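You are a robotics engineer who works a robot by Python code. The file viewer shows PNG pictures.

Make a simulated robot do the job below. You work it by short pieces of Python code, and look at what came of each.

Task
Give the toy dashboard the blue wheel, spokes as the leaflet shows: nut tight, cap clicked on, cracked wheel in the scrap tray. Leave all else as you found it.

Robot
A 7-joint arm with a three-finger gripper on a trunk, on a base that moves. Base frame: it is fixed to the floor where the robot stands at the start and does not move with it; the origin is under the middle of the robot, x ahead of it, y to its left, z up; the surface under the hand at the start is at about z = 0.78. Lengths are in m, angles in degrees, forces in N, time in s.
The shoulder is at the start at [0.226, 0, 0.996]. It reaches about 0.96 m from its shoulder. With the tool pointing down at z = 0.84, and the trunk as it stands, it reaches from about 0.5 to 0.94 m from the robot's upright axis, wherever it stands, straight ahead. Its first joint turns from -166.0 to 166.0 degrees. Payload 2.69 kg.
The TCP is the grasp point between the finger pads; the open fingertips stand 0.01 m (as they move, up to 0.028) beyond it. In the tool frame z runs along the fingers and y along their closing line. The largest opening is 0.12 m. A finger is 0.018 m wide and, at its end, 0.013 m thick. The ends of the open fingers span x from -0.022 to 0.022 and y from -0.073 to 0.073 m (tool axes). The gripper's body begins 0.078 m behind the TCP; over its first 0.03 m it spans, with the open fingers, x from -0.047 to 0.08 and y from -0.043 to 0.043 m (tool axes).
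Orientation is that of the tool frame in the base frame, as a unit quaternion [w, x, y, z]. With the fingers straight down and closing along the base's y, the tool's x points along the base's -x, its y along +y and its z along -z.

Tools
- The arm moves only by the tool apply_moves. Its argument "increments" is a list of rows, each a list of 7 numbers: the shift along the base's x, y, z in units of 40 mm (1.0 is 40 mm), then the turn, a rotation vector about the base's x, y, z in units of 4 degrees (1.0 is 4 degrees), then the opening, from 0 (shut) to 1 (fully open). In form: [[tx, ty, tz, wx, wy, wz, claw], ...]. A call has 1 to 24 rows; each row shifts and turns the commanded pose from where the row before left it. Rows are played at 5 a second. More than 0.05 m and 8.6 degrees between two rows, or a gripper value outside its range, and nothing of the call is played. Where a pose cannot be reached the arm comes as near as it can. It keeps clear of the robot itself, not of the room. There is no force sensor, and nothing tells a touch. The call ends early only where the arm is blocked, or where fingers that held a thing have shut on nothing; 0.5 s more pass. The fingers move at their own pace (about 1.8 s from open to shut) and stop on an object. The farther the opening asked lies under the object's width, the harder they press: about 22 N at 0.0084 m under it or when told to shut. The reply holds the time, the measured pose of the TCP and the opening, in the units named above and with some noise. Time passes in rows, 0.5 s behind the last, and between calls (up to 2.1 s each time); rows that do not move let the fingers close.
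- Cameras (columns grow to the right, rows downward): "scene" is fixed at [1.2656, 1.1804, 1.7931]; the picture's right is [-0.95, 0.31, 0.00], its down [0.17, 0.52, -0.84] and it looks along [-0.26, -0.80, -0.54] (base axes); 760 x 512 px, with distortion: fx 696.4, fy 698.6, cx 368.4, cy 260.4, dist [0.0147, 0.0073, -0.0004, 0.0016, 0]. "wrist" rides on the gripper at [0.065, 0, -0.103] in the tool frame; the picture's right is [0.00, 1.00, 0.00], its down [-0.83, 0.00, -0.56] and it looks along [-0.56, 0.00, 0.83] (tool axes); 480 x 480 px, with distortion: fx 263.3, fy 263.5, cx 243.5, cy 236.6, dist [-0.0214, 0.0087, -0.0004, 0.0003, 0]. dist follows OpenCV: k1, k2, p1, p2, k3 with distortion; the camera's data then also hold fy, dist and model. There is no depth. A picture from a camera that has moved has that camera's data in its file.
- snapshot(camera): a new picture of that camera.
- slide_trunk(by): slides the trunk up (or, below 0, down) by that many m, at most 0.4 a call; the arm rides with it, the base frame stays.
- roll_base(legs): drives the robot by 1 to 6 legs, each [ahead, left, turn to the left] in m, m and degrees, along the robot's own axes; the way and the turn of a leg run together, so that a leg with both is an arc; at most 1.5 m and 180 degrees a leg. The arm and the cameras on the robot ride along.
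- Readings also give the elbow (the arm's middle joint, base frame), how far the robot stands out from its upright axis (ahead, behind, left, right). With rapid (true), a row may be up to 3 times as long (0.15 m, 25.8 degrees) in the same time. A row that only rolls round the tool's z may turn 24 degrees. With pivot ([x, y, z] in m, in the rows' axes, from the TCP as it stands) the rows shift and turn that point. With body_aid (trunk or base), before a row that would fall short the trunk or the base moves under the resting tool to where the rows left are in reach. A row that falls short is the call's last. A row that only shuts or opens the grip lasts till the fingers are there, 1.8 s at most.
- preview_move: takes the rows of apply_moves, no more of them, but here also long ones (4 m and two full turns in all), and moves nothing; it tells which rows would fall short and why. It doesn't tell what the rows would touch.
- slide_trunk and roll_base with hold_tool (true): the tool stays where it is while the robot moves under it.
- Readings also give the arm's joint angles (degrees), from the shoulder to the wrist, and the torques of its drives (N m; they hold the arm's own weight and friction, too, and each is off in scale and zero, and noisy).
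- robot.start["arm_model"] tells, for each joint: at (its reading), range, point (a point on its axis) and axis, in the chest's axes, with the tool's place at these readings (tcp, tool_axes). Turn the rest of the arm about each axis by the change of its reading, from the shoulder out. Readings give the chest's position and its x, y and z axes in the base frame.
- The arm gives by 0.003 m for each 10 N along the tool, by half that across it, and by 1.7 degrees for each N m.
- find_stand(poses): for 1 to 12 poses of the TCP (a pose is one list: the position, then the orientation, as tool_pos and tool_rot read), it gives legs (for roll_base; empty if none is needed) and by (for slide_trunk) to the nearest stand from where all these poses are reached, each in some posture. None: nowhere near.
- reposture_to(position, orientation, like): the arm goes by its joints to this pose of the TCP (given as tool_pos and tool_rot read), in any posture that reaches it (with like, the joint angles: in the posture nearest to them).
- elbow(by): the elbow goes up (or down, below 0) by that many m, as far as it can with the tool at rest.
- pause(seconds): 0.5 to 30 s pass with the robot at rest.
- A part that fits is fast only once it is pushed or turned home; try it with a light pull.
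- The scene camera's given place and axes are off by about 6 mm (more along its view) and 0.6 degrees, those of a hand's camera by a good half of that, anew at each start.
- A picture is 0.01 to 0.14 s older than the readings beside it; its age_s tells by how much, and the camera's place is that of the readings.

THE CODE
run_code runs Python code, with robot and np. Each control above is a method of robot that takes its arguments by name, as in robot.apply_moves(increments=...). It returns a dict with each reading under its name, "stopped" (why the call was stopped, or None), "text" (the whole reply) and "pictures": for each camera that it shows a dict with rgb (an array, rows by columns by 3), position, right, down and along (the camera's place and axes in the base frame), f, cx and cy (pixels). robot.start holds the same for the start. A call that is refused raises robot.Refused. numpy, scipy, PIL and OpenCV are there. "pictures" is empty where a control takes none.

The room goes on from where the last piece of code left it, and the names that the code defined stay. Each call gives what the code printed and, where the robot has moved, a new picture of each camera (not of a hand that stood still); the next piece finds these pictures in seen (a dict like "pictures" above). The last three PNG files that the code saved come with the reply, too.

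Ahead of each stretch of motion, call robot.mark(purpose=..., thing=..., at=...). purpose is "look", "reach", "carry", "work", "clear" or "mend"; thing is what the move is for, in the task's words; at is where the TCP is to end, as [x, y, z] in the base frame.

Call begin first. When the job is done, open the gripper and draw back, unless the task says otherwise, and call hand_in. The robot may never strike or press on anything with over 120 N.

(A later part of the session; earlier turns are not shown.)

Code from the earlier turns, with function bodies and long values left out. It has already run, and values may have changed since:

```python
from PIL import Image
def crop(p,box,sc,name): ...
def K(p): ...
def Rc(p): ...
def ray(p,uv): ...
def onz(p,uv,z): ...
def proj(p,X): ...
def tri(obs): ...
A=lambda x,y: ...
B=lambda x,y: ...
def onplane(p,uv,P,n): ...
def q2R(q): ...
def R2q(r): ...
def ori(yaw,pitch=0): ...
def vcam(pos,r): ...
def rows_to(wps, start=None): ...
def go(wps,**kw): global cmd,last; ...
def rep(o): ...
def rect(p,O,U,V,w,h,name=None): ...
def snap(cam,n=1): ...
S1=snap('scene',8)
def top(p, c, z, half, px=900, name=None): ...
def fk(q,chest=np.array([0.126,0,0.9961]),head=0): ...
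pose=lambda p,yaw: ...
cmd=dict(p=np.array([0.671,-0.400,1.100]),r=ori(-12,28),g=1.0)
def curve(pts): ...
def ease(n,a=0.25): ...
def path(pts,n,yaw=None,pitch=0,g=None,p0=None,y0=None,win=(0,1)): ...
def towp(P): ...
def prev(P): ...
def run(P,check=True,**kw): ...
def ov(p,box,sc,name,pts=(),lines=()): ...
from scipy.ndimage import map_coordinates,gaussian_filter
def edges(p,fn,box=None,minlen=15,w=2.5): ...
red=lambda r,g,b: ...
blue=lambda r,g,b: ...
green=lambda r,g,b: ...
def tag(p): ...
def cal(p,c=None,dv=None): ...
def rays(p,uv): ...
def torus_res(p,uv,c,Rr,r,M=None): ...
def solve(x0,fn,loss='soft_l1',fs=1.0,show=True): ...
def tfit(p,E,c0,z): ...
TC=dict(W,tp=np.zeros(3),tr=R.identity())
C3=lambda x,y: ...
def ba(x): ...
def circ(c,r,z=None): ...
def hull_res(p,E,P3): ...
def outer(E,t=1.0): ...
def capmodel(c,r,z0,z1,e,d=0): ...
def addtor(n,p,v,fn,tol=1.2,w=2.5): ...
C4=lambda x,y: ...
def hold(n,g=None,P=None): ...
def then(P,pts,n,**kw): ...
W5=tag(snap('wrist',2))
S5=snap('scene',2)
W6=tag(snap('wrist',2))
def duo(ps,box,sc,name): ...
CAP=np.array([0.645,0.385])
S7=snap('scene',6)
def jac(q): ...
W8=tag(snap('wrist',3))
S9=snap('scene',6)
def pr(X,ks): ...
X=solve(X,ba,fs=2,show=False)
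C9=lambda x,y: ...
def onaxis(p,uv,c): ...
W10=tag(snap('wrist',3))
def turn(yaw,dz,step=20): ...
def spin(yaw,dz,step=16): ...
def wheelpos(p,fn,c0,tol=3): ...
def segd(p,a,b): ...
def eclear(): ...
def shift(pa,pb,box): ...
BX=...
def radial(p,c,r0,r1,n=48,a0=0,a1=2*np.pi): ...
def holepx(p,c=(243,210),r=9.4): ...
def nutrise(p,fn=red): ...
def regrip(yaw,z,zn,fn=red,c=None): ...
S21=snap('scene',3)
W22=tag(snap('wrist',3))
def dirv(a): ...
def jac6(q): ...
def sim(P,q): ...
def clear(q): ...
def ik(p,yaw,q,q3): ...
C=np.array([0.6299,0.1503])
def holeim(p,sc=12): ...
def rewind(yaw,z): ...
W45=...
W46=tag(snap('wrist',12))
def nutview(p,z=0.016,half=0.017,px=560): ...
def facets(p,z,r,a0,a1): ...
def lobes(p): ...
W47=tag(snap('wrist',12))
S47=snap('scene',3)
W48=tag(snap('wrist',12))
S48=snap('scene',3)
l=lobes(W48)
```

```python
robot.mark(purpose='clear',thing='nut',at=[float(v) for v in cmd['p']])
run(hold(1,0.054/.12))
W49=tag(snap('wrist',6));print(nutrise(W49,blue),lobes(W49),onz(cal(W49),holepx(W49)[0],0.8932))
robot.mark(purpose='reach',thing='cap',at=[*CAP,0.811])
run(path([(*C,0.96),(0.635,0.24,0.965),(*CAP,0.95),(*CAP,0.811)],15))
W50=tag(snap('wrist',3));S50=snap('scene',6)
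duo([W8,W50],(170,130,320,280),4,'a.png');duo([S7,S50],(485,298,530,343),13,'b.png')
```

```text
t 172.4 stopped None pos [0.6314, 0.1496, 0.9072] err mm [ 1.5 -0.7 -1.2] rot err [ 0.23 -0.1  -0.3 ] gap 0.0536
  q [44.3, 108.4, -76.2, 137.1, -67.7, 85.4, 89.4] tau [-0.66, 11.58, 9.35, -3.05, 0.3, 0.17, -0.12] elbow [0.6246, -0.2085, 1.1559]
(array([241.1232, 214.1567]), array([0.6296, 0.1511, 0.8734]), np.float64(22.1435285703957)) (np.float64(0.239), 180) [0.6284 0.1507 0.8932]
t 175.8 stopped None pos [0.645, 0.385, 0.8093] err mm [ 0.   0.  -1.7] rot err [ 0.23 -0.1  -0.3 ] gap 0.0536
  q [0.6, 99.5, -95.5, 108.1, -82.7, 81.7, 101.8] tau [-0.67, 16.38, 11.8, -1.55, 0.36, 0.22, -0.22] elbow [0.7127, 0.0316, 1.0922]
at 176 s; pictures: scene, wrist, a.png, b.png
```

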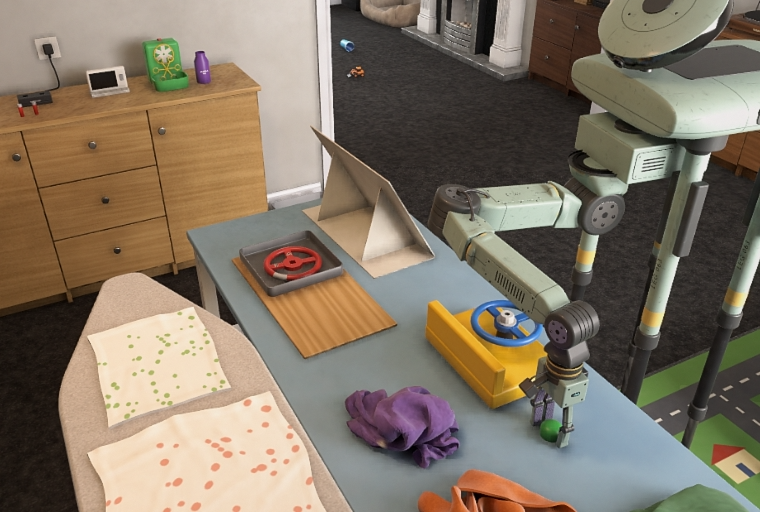

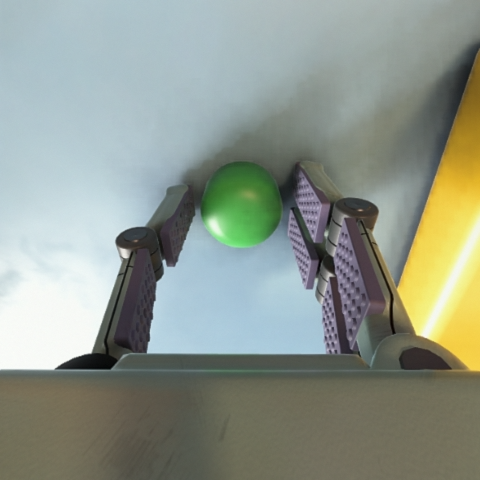

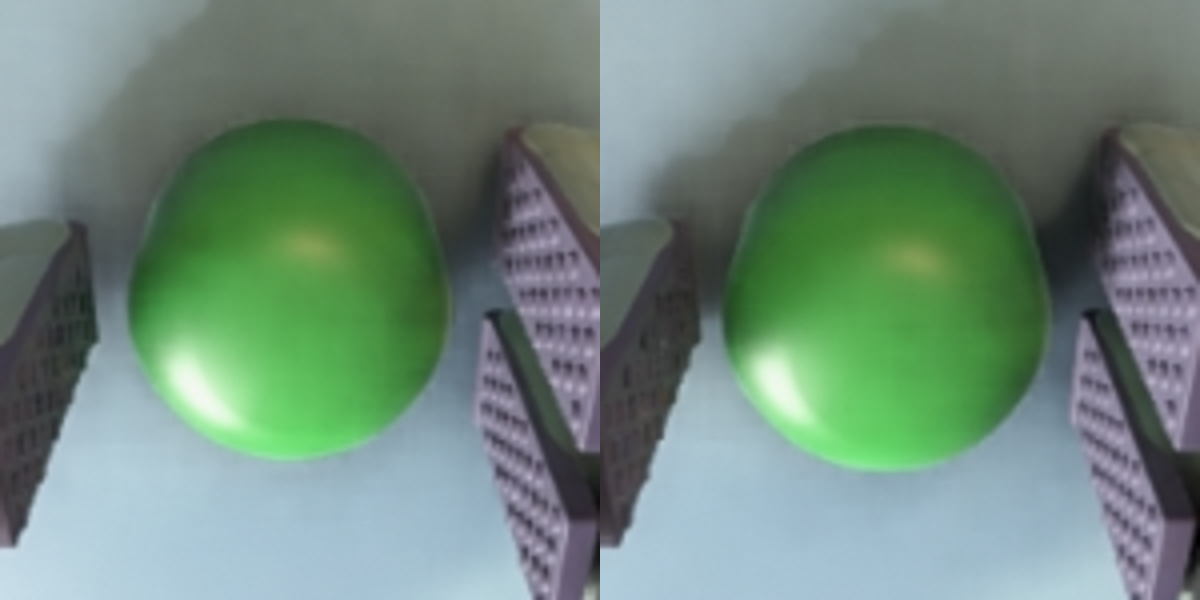

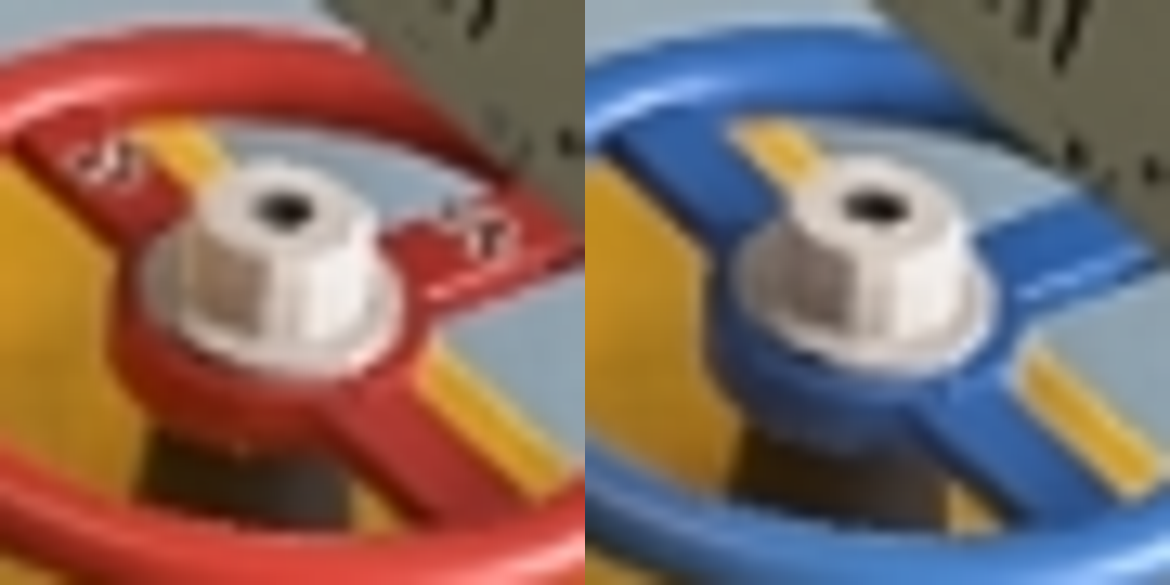

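```python
cmd['p']=cmd['p']-[0,0,0.0025]
P=path([(*CAP,0.8112)],1,g=0.049/.12);run(P+hold(1,0,P))
robot.mark(purpose='carry',thing='cap',at=[*C,0.9115])
run(path([(*CAP,0.95),(0.635,0.24,0.968),(*C,0.965),(*C,0.934)],14))
W51=tag(snap('wrist',4));S51=snap('scene',4)
def cappos(p,c0):
    E=outer(edges(p,green,(195,140,290,255)));pp=cal(p)
    f=lambda x:[hull_res(pp,E,capmodel(x['c'],.0206,x['c'][2],x['c'][2]+.0198,.0059))/.4]
    return solve(dict(c=c0),f,'soft_l1',1,False)['c']
for p,fn in ((W5,red),(W6,red),(W51,blue)):
    cp=cappos(p,p['tp']-[0,0,.0315]);wp=wheelpos(p,fn,X['red']);print(cp,wp,(cp-wp)*1000,(cp-p['tp'])*1000)
duo([W6,W51],(170,120,320,270),4.3,'a.png')
```

```text
t 176.9 stopped None pos [0.6453, 0.3852, 0.8112] err mm [0.3 0.2 0. ] rot err [ 0.23 -0.1  -0.3 ] gap 0.041
  q [0.6, 99.7, -95.3, 108.1, -82.4, 81.9, 101.8] tau [-0.47, 16.18, 11.5, -1.25, 0.28, 0.16, -0.18] elbow [0.7138, 0.0275, 1.0938]
t 180.2 stopped None pos [0.6311, 0.1488, 0.9352] err mm [ 1.2 -1.5  1.2] rot err [ 0.23 -0.1  -0.3 ] gap 0.041
  q [42.2, 102.1, -69.4, 135.4, -66.9, 95.1, 91.8] tau [-0.44, 11.38, 9.69, -3.46, 0.33, 0.19, -0.13] elbow [0.6373, -0.211, 1.1219]
[0.6318 0.1527 0.8831] [0.6314 0.1511 0.871 ] [ 0.4702  1.5222 12.0844] [  0.8301   2.1569 -28.3749]
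[0.6321 0.1528 0.8985] [0.6307 0.1504 0.8704] [ 1.3675  2.4134 28.1519] [  1.0563   2.2898 -27.9773]
[0.6316 0.1499 0.9048] [0.6294 0.1516 0.8711] [ 2.1522 -1.7185 33.7533] [  1.6866  -0.4141 -29.1545]
at 180 s; pictures: scene, wrist, a.png
```

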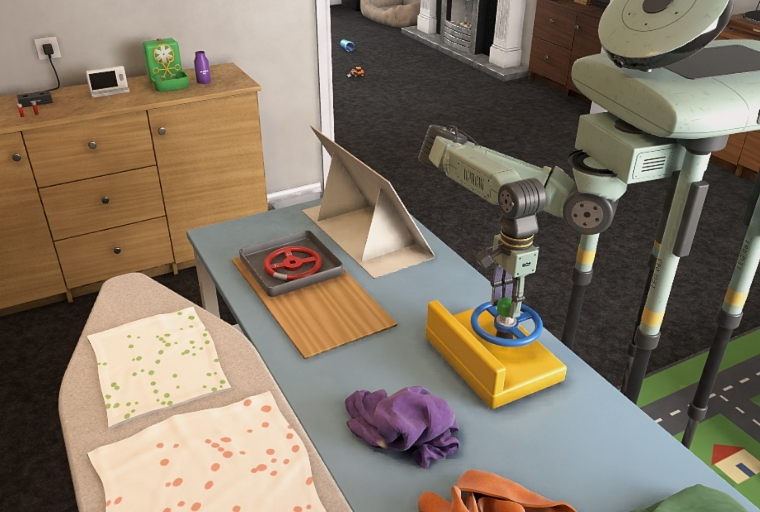

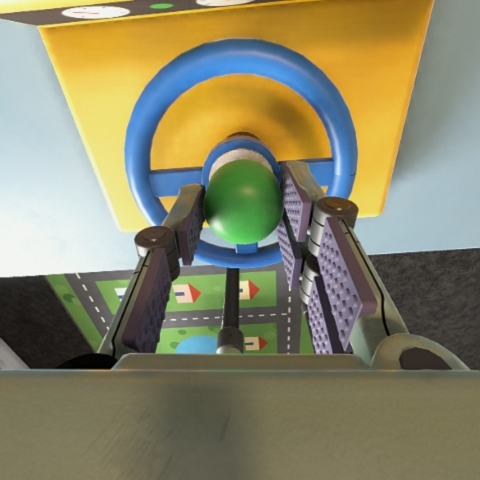

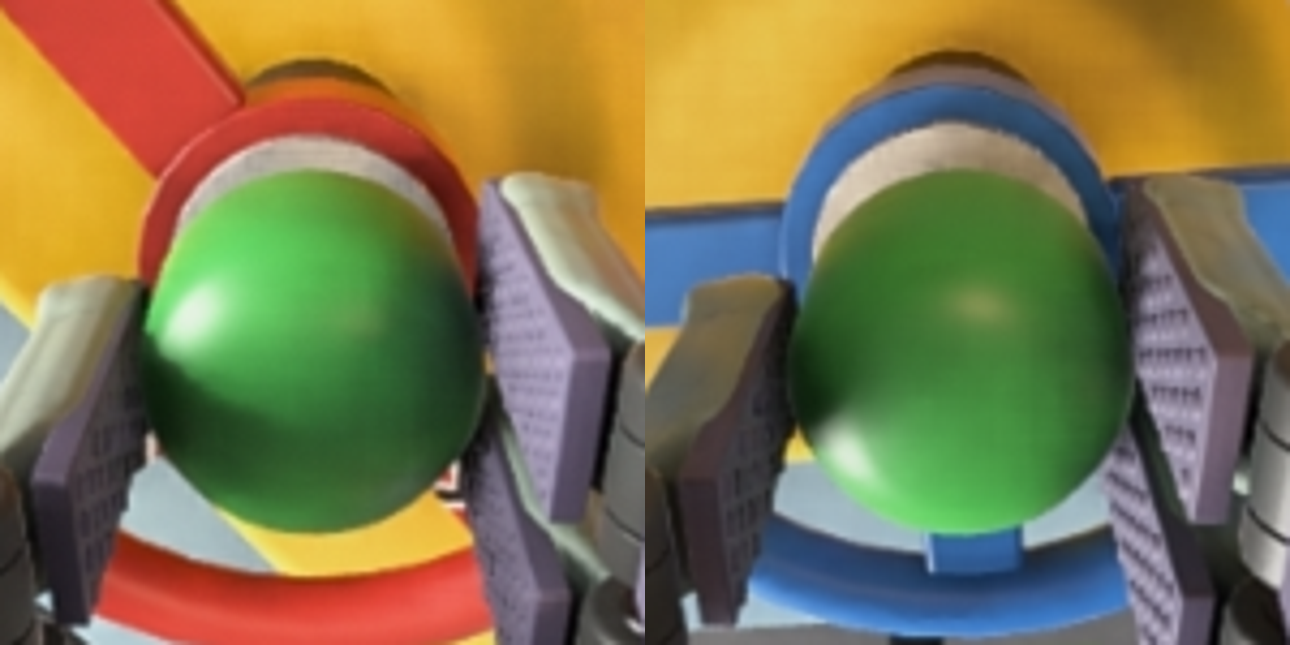

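```python
CC=np.array([0.6290,0.1514])
robot.mark(purpose='work',thing='cap',at=[*CC,0.906])
P=path([(*CC,0.928)],2);P=then(P,[(*CC,0.906)],8)
run(P)
W52=tag(snap('wrist',4));S52=snap('scene',4)
for p,fn in ((W5,red),(W52,blue)):
    wp=wheelpos(p,fn,X['red']+[-.001,0,-.003*(p is W52)],5);cp=cappos(p,p['tp']-[0,0,.0315]);print(cp,wp,(cp-wp)*1000,(cp-p['tp'])*1000)
duo([W5,W52],(170,120,320,270),4.3,'a.png');duo([S5,S52],(485,295,530,343),13,'b.png')
```

```text
t 182.3 stopped None pos [0.6285, 0.1503, 0.9118] err mm [-0.5 -1.1  5.8] rot err [ 0.23 -0.1  -0.3 ] gap 0.041
  q [42.0, 101.0, -72.9, 136.9, -70.2, 93.2, 92.4] tau [-0.88, 10.09, 5.34, -1.72, -0.13, -0.37, -0.16] elbow [0.6416, -0.209, 1.1153]
[0.6318 0.1527 0.8831] [0.6314 0.1511 0.871 ] [ 0.4691  1.5243 12.0871] [  0.8301   2.1569 -28.3749]
[0.6316 0.1511 0.878 ] [0.6297 0.1514 0.8657] [ 1.965  -0.2728 12.3528] [  2.6192  -0.3065 -27.987 ]
at 182 s; pictures: scene, wrist, a.png, b.png
```

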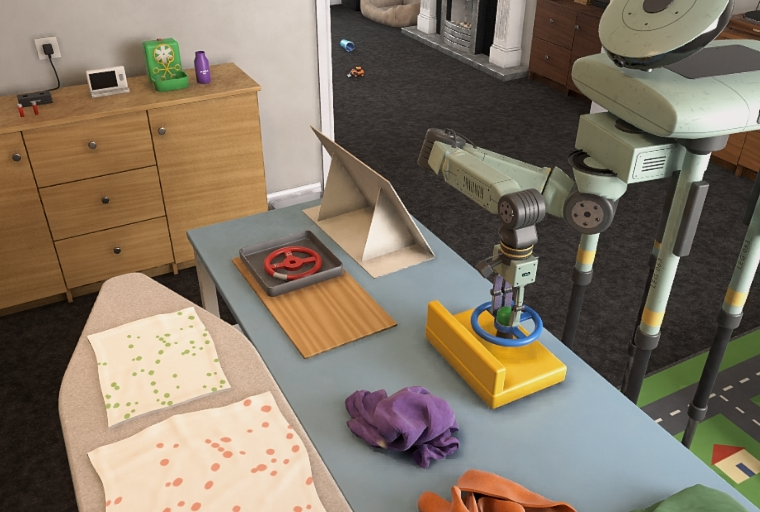

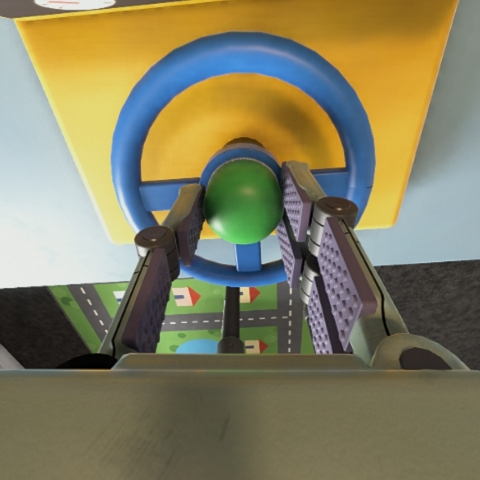

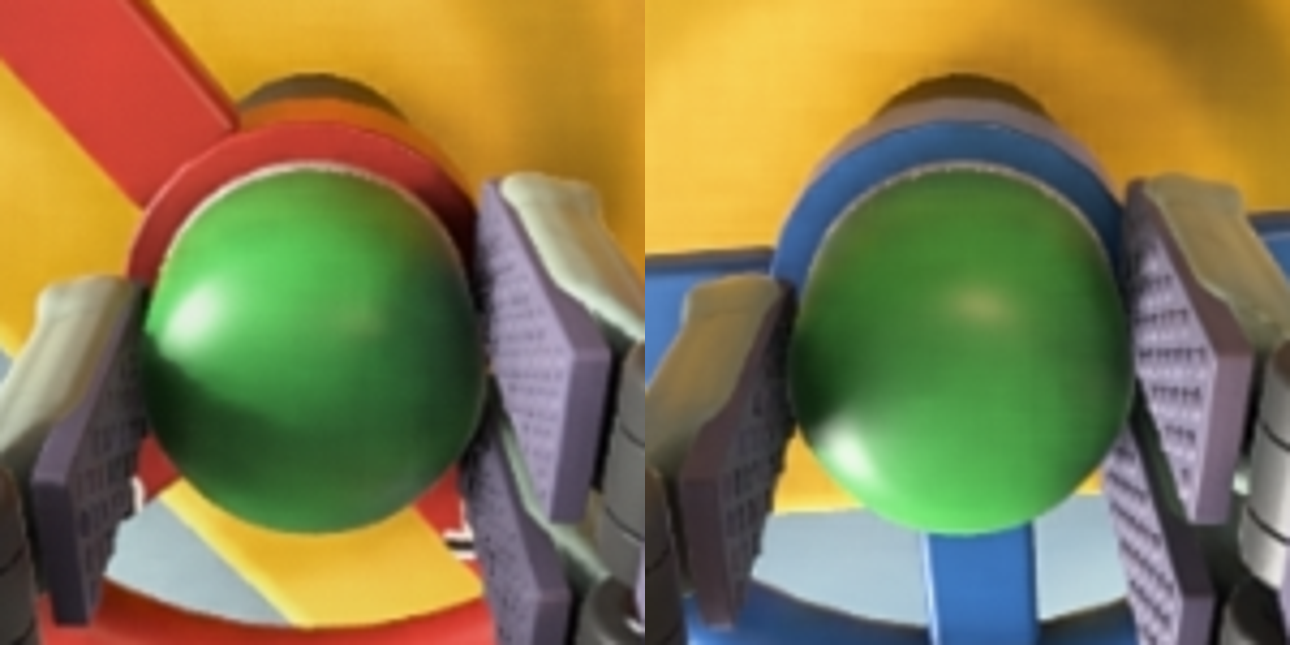

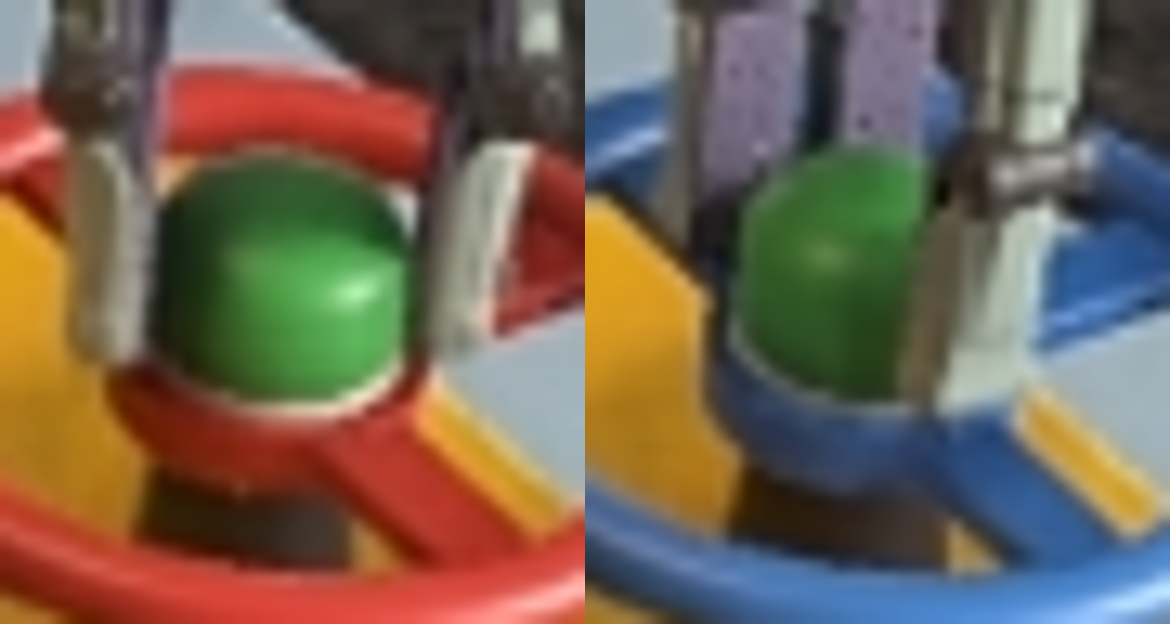

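```python
robot.mark(purpose='work',thing='cap',at=[*CC,0.9127])
run(path([(*CC,0.9127)],4))
W53=tag(snap('wrist',6));S53=snap('scene',4)
for p in (W52,W53):
    wp=wheelpos(p,blue,X['red']+[-.001,0,-.003*(p is W52)],5);cp=cappos(p,p['tp']-[0,0,.0315]);print(cp,wp,(cp-wp)*1000,'hand above wheel',(p['tp'][2]-wp[2])*1000)
duo([W52,W53],(195,135,295,245),6,'a.png')
```

```text
t 183.3 stopped None pos [0.6286, 0.1503, 0.9119] err mm [-0.4 -1.1 -0.8] rot err [ 0.23 -0.1  -0.3 ] gap 0.041
  q [42.0, 101.0, -72.8, 136.9, -70.0, 93.2, 92.4] tau [-0.26, 12.06, 10.45, -3.37, 0.3, 0.08, -0.22] elbow [0.6416, -0.209, 1.1153]
[0.6316 0.1511 0.878 ] [0.6297 0.1514 0.8657] [ 1.965  -0.2728 12.3528] hand above wheel 40.339768289509806
[0.6316 0.1511 0.8846] [0.6297 0.1514 0.8722] [ 1.8868 -0.2808 12.4235] hand above wheel 40.481511633993165
at 183 s; pictures: scene, wrist, a.png
```

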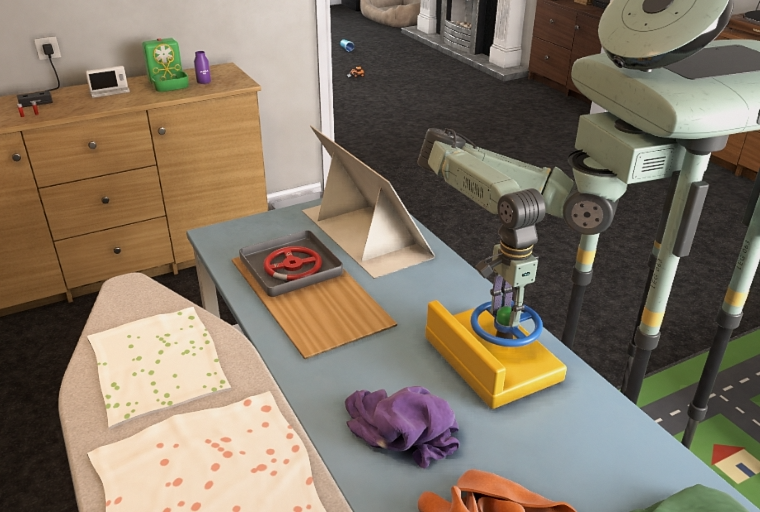

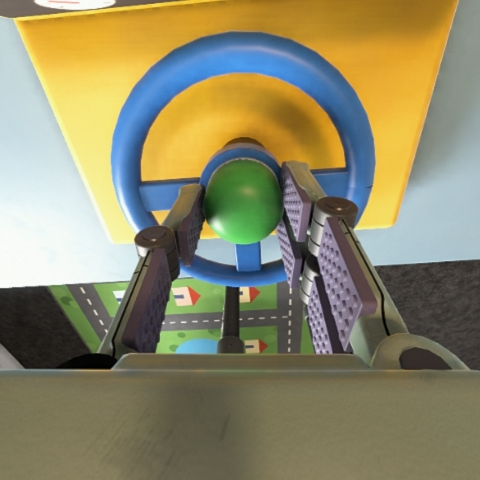

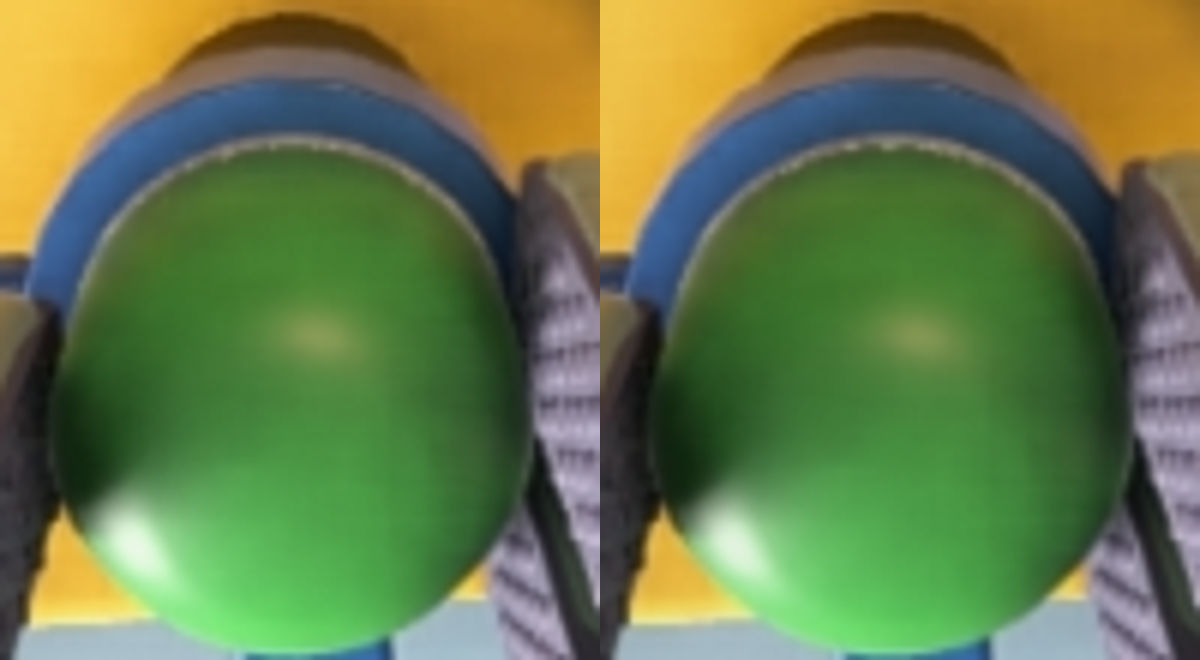

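```python
robot.mark(purpose='clear',thing='cap',at=[0.645,0.11,1.01])
run(hold(1,0.056/.12)+path([(*CC,0.98),(0.645,0.11,1.01)],7,g=1.0))
W54=tag(snap('wrist',4));S54=snap('scene',8)
print([(k,shift(S1,S54,b)) for k,b in dict(BX,purple=(345,385,465,470),tray=(236,245,262,280),leafbase=(360,240,440,280)).items() if k not in('rim','ref','far')])
duo([S1,S54],(410,270,590,420),3.6,'a.png');duo([S1,S54],(220,110,450,370),2.8,'b.png');top(cal(W54),(0.645,0.153),0.874,0.14,800,'c.png');
```

```text
t 185.7 stopped None pos [0.6467, 0.1108, 1.0113] err mm [1.7 0.8 1.3] rot err [ 0.46 -0.09 -0.3 ] gap 0.1199
  q [49.9, 107.3, -59.3, 128.9, -56.9, 100.7, 82.3] tau [-0.95, 11.18, 8.75, -4.59, 0.14, 0.16, -0.17] elbow [0.5996, -0.2364, 1.1595]
[('nearcorner', array([ 0.72, -0.13], dtype=float32)), ('front', array([0.37, 0.27], dtype=float32)), ('leaf', array([-0.02, -0.06], dtype=float32)), ('purple', array([ 0.02, -0.01], dtype=float32)), ('tray', array([0.98, 0.05], dtype=float32)), ('leafbase', array([-0.01, -0.03], dtype=float32))]
at 186 s; pictures: scene, wrist, a.png, b.png, c.png
```

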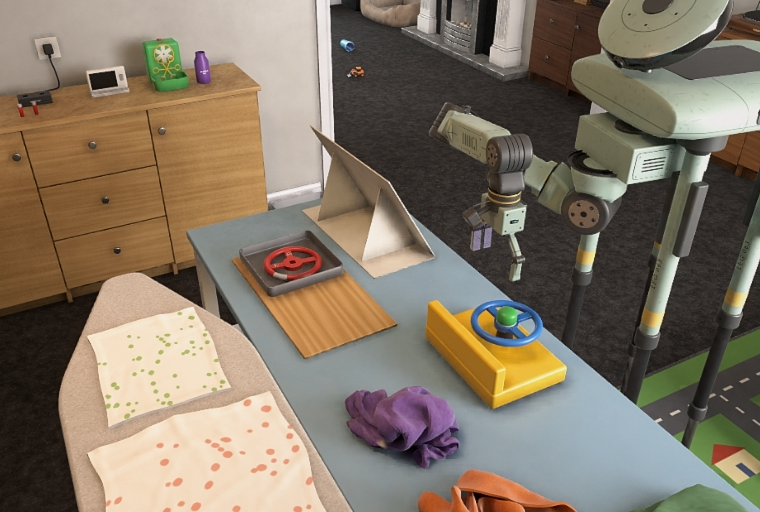

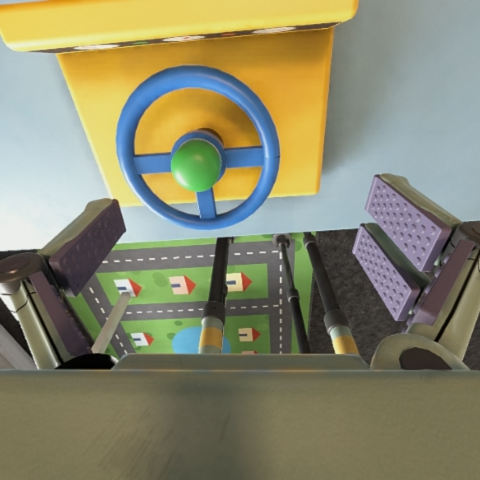

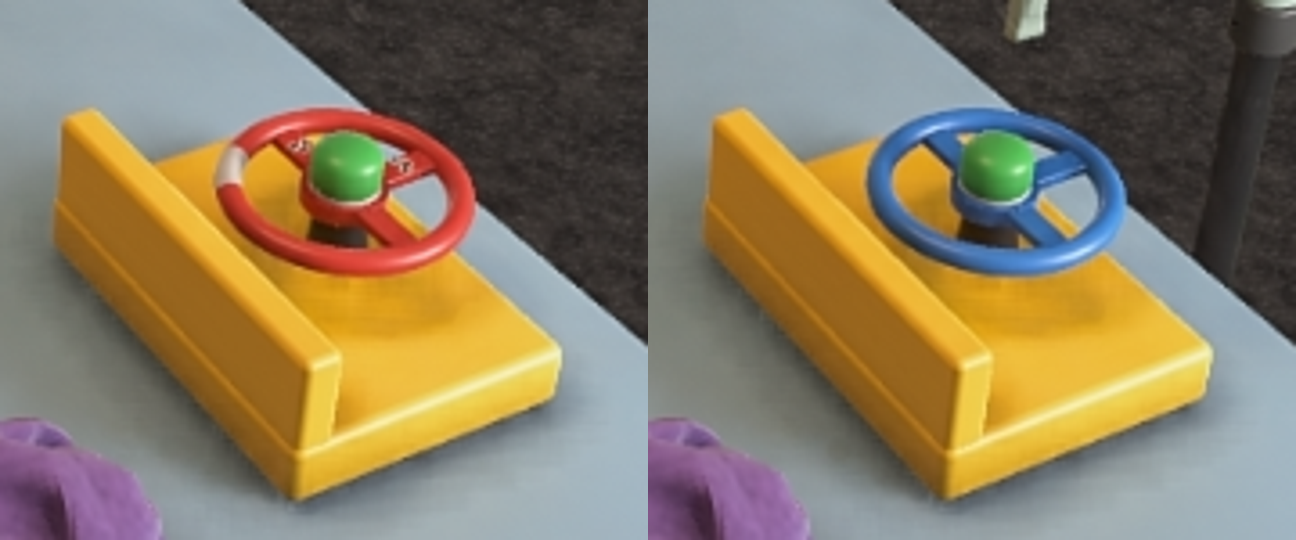

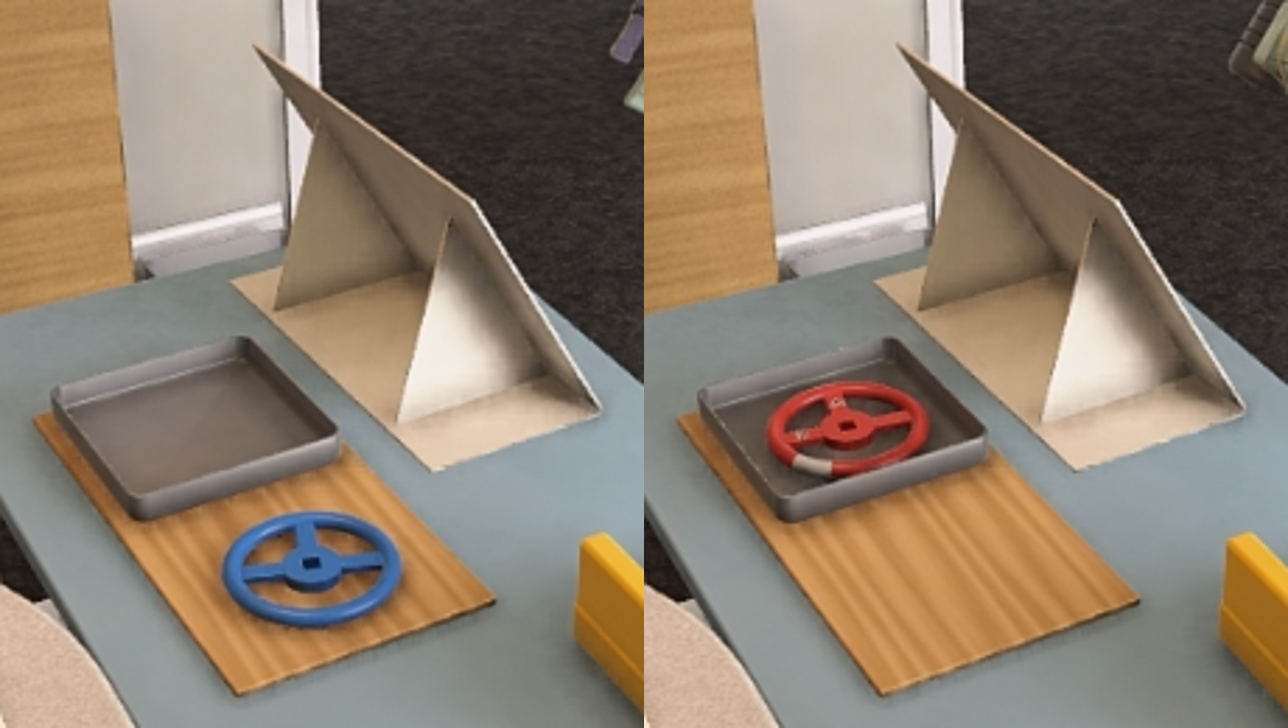

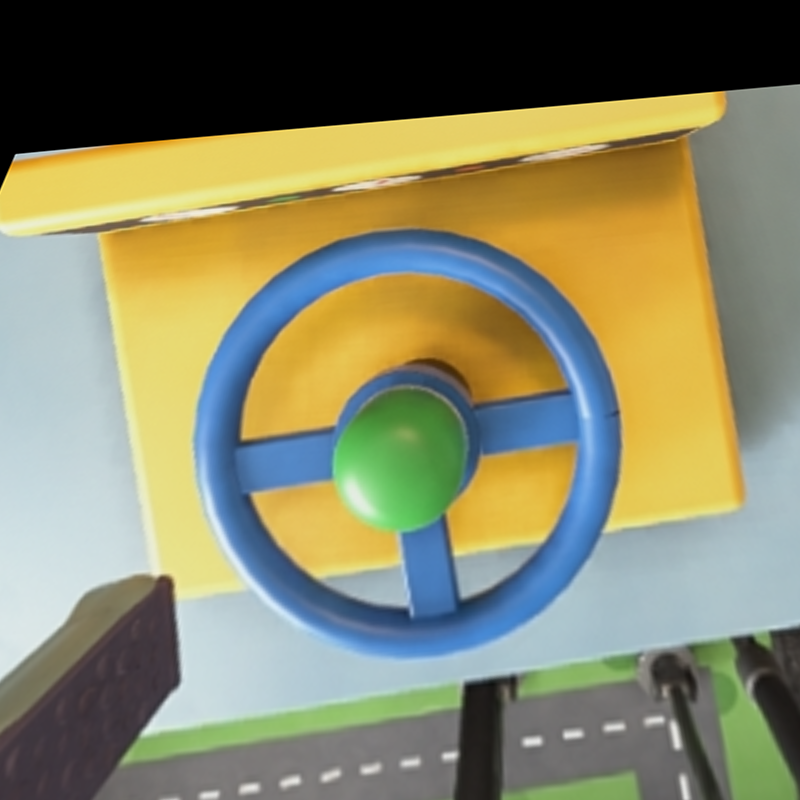

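Request:
hand_in()

```text
Handed in.
```

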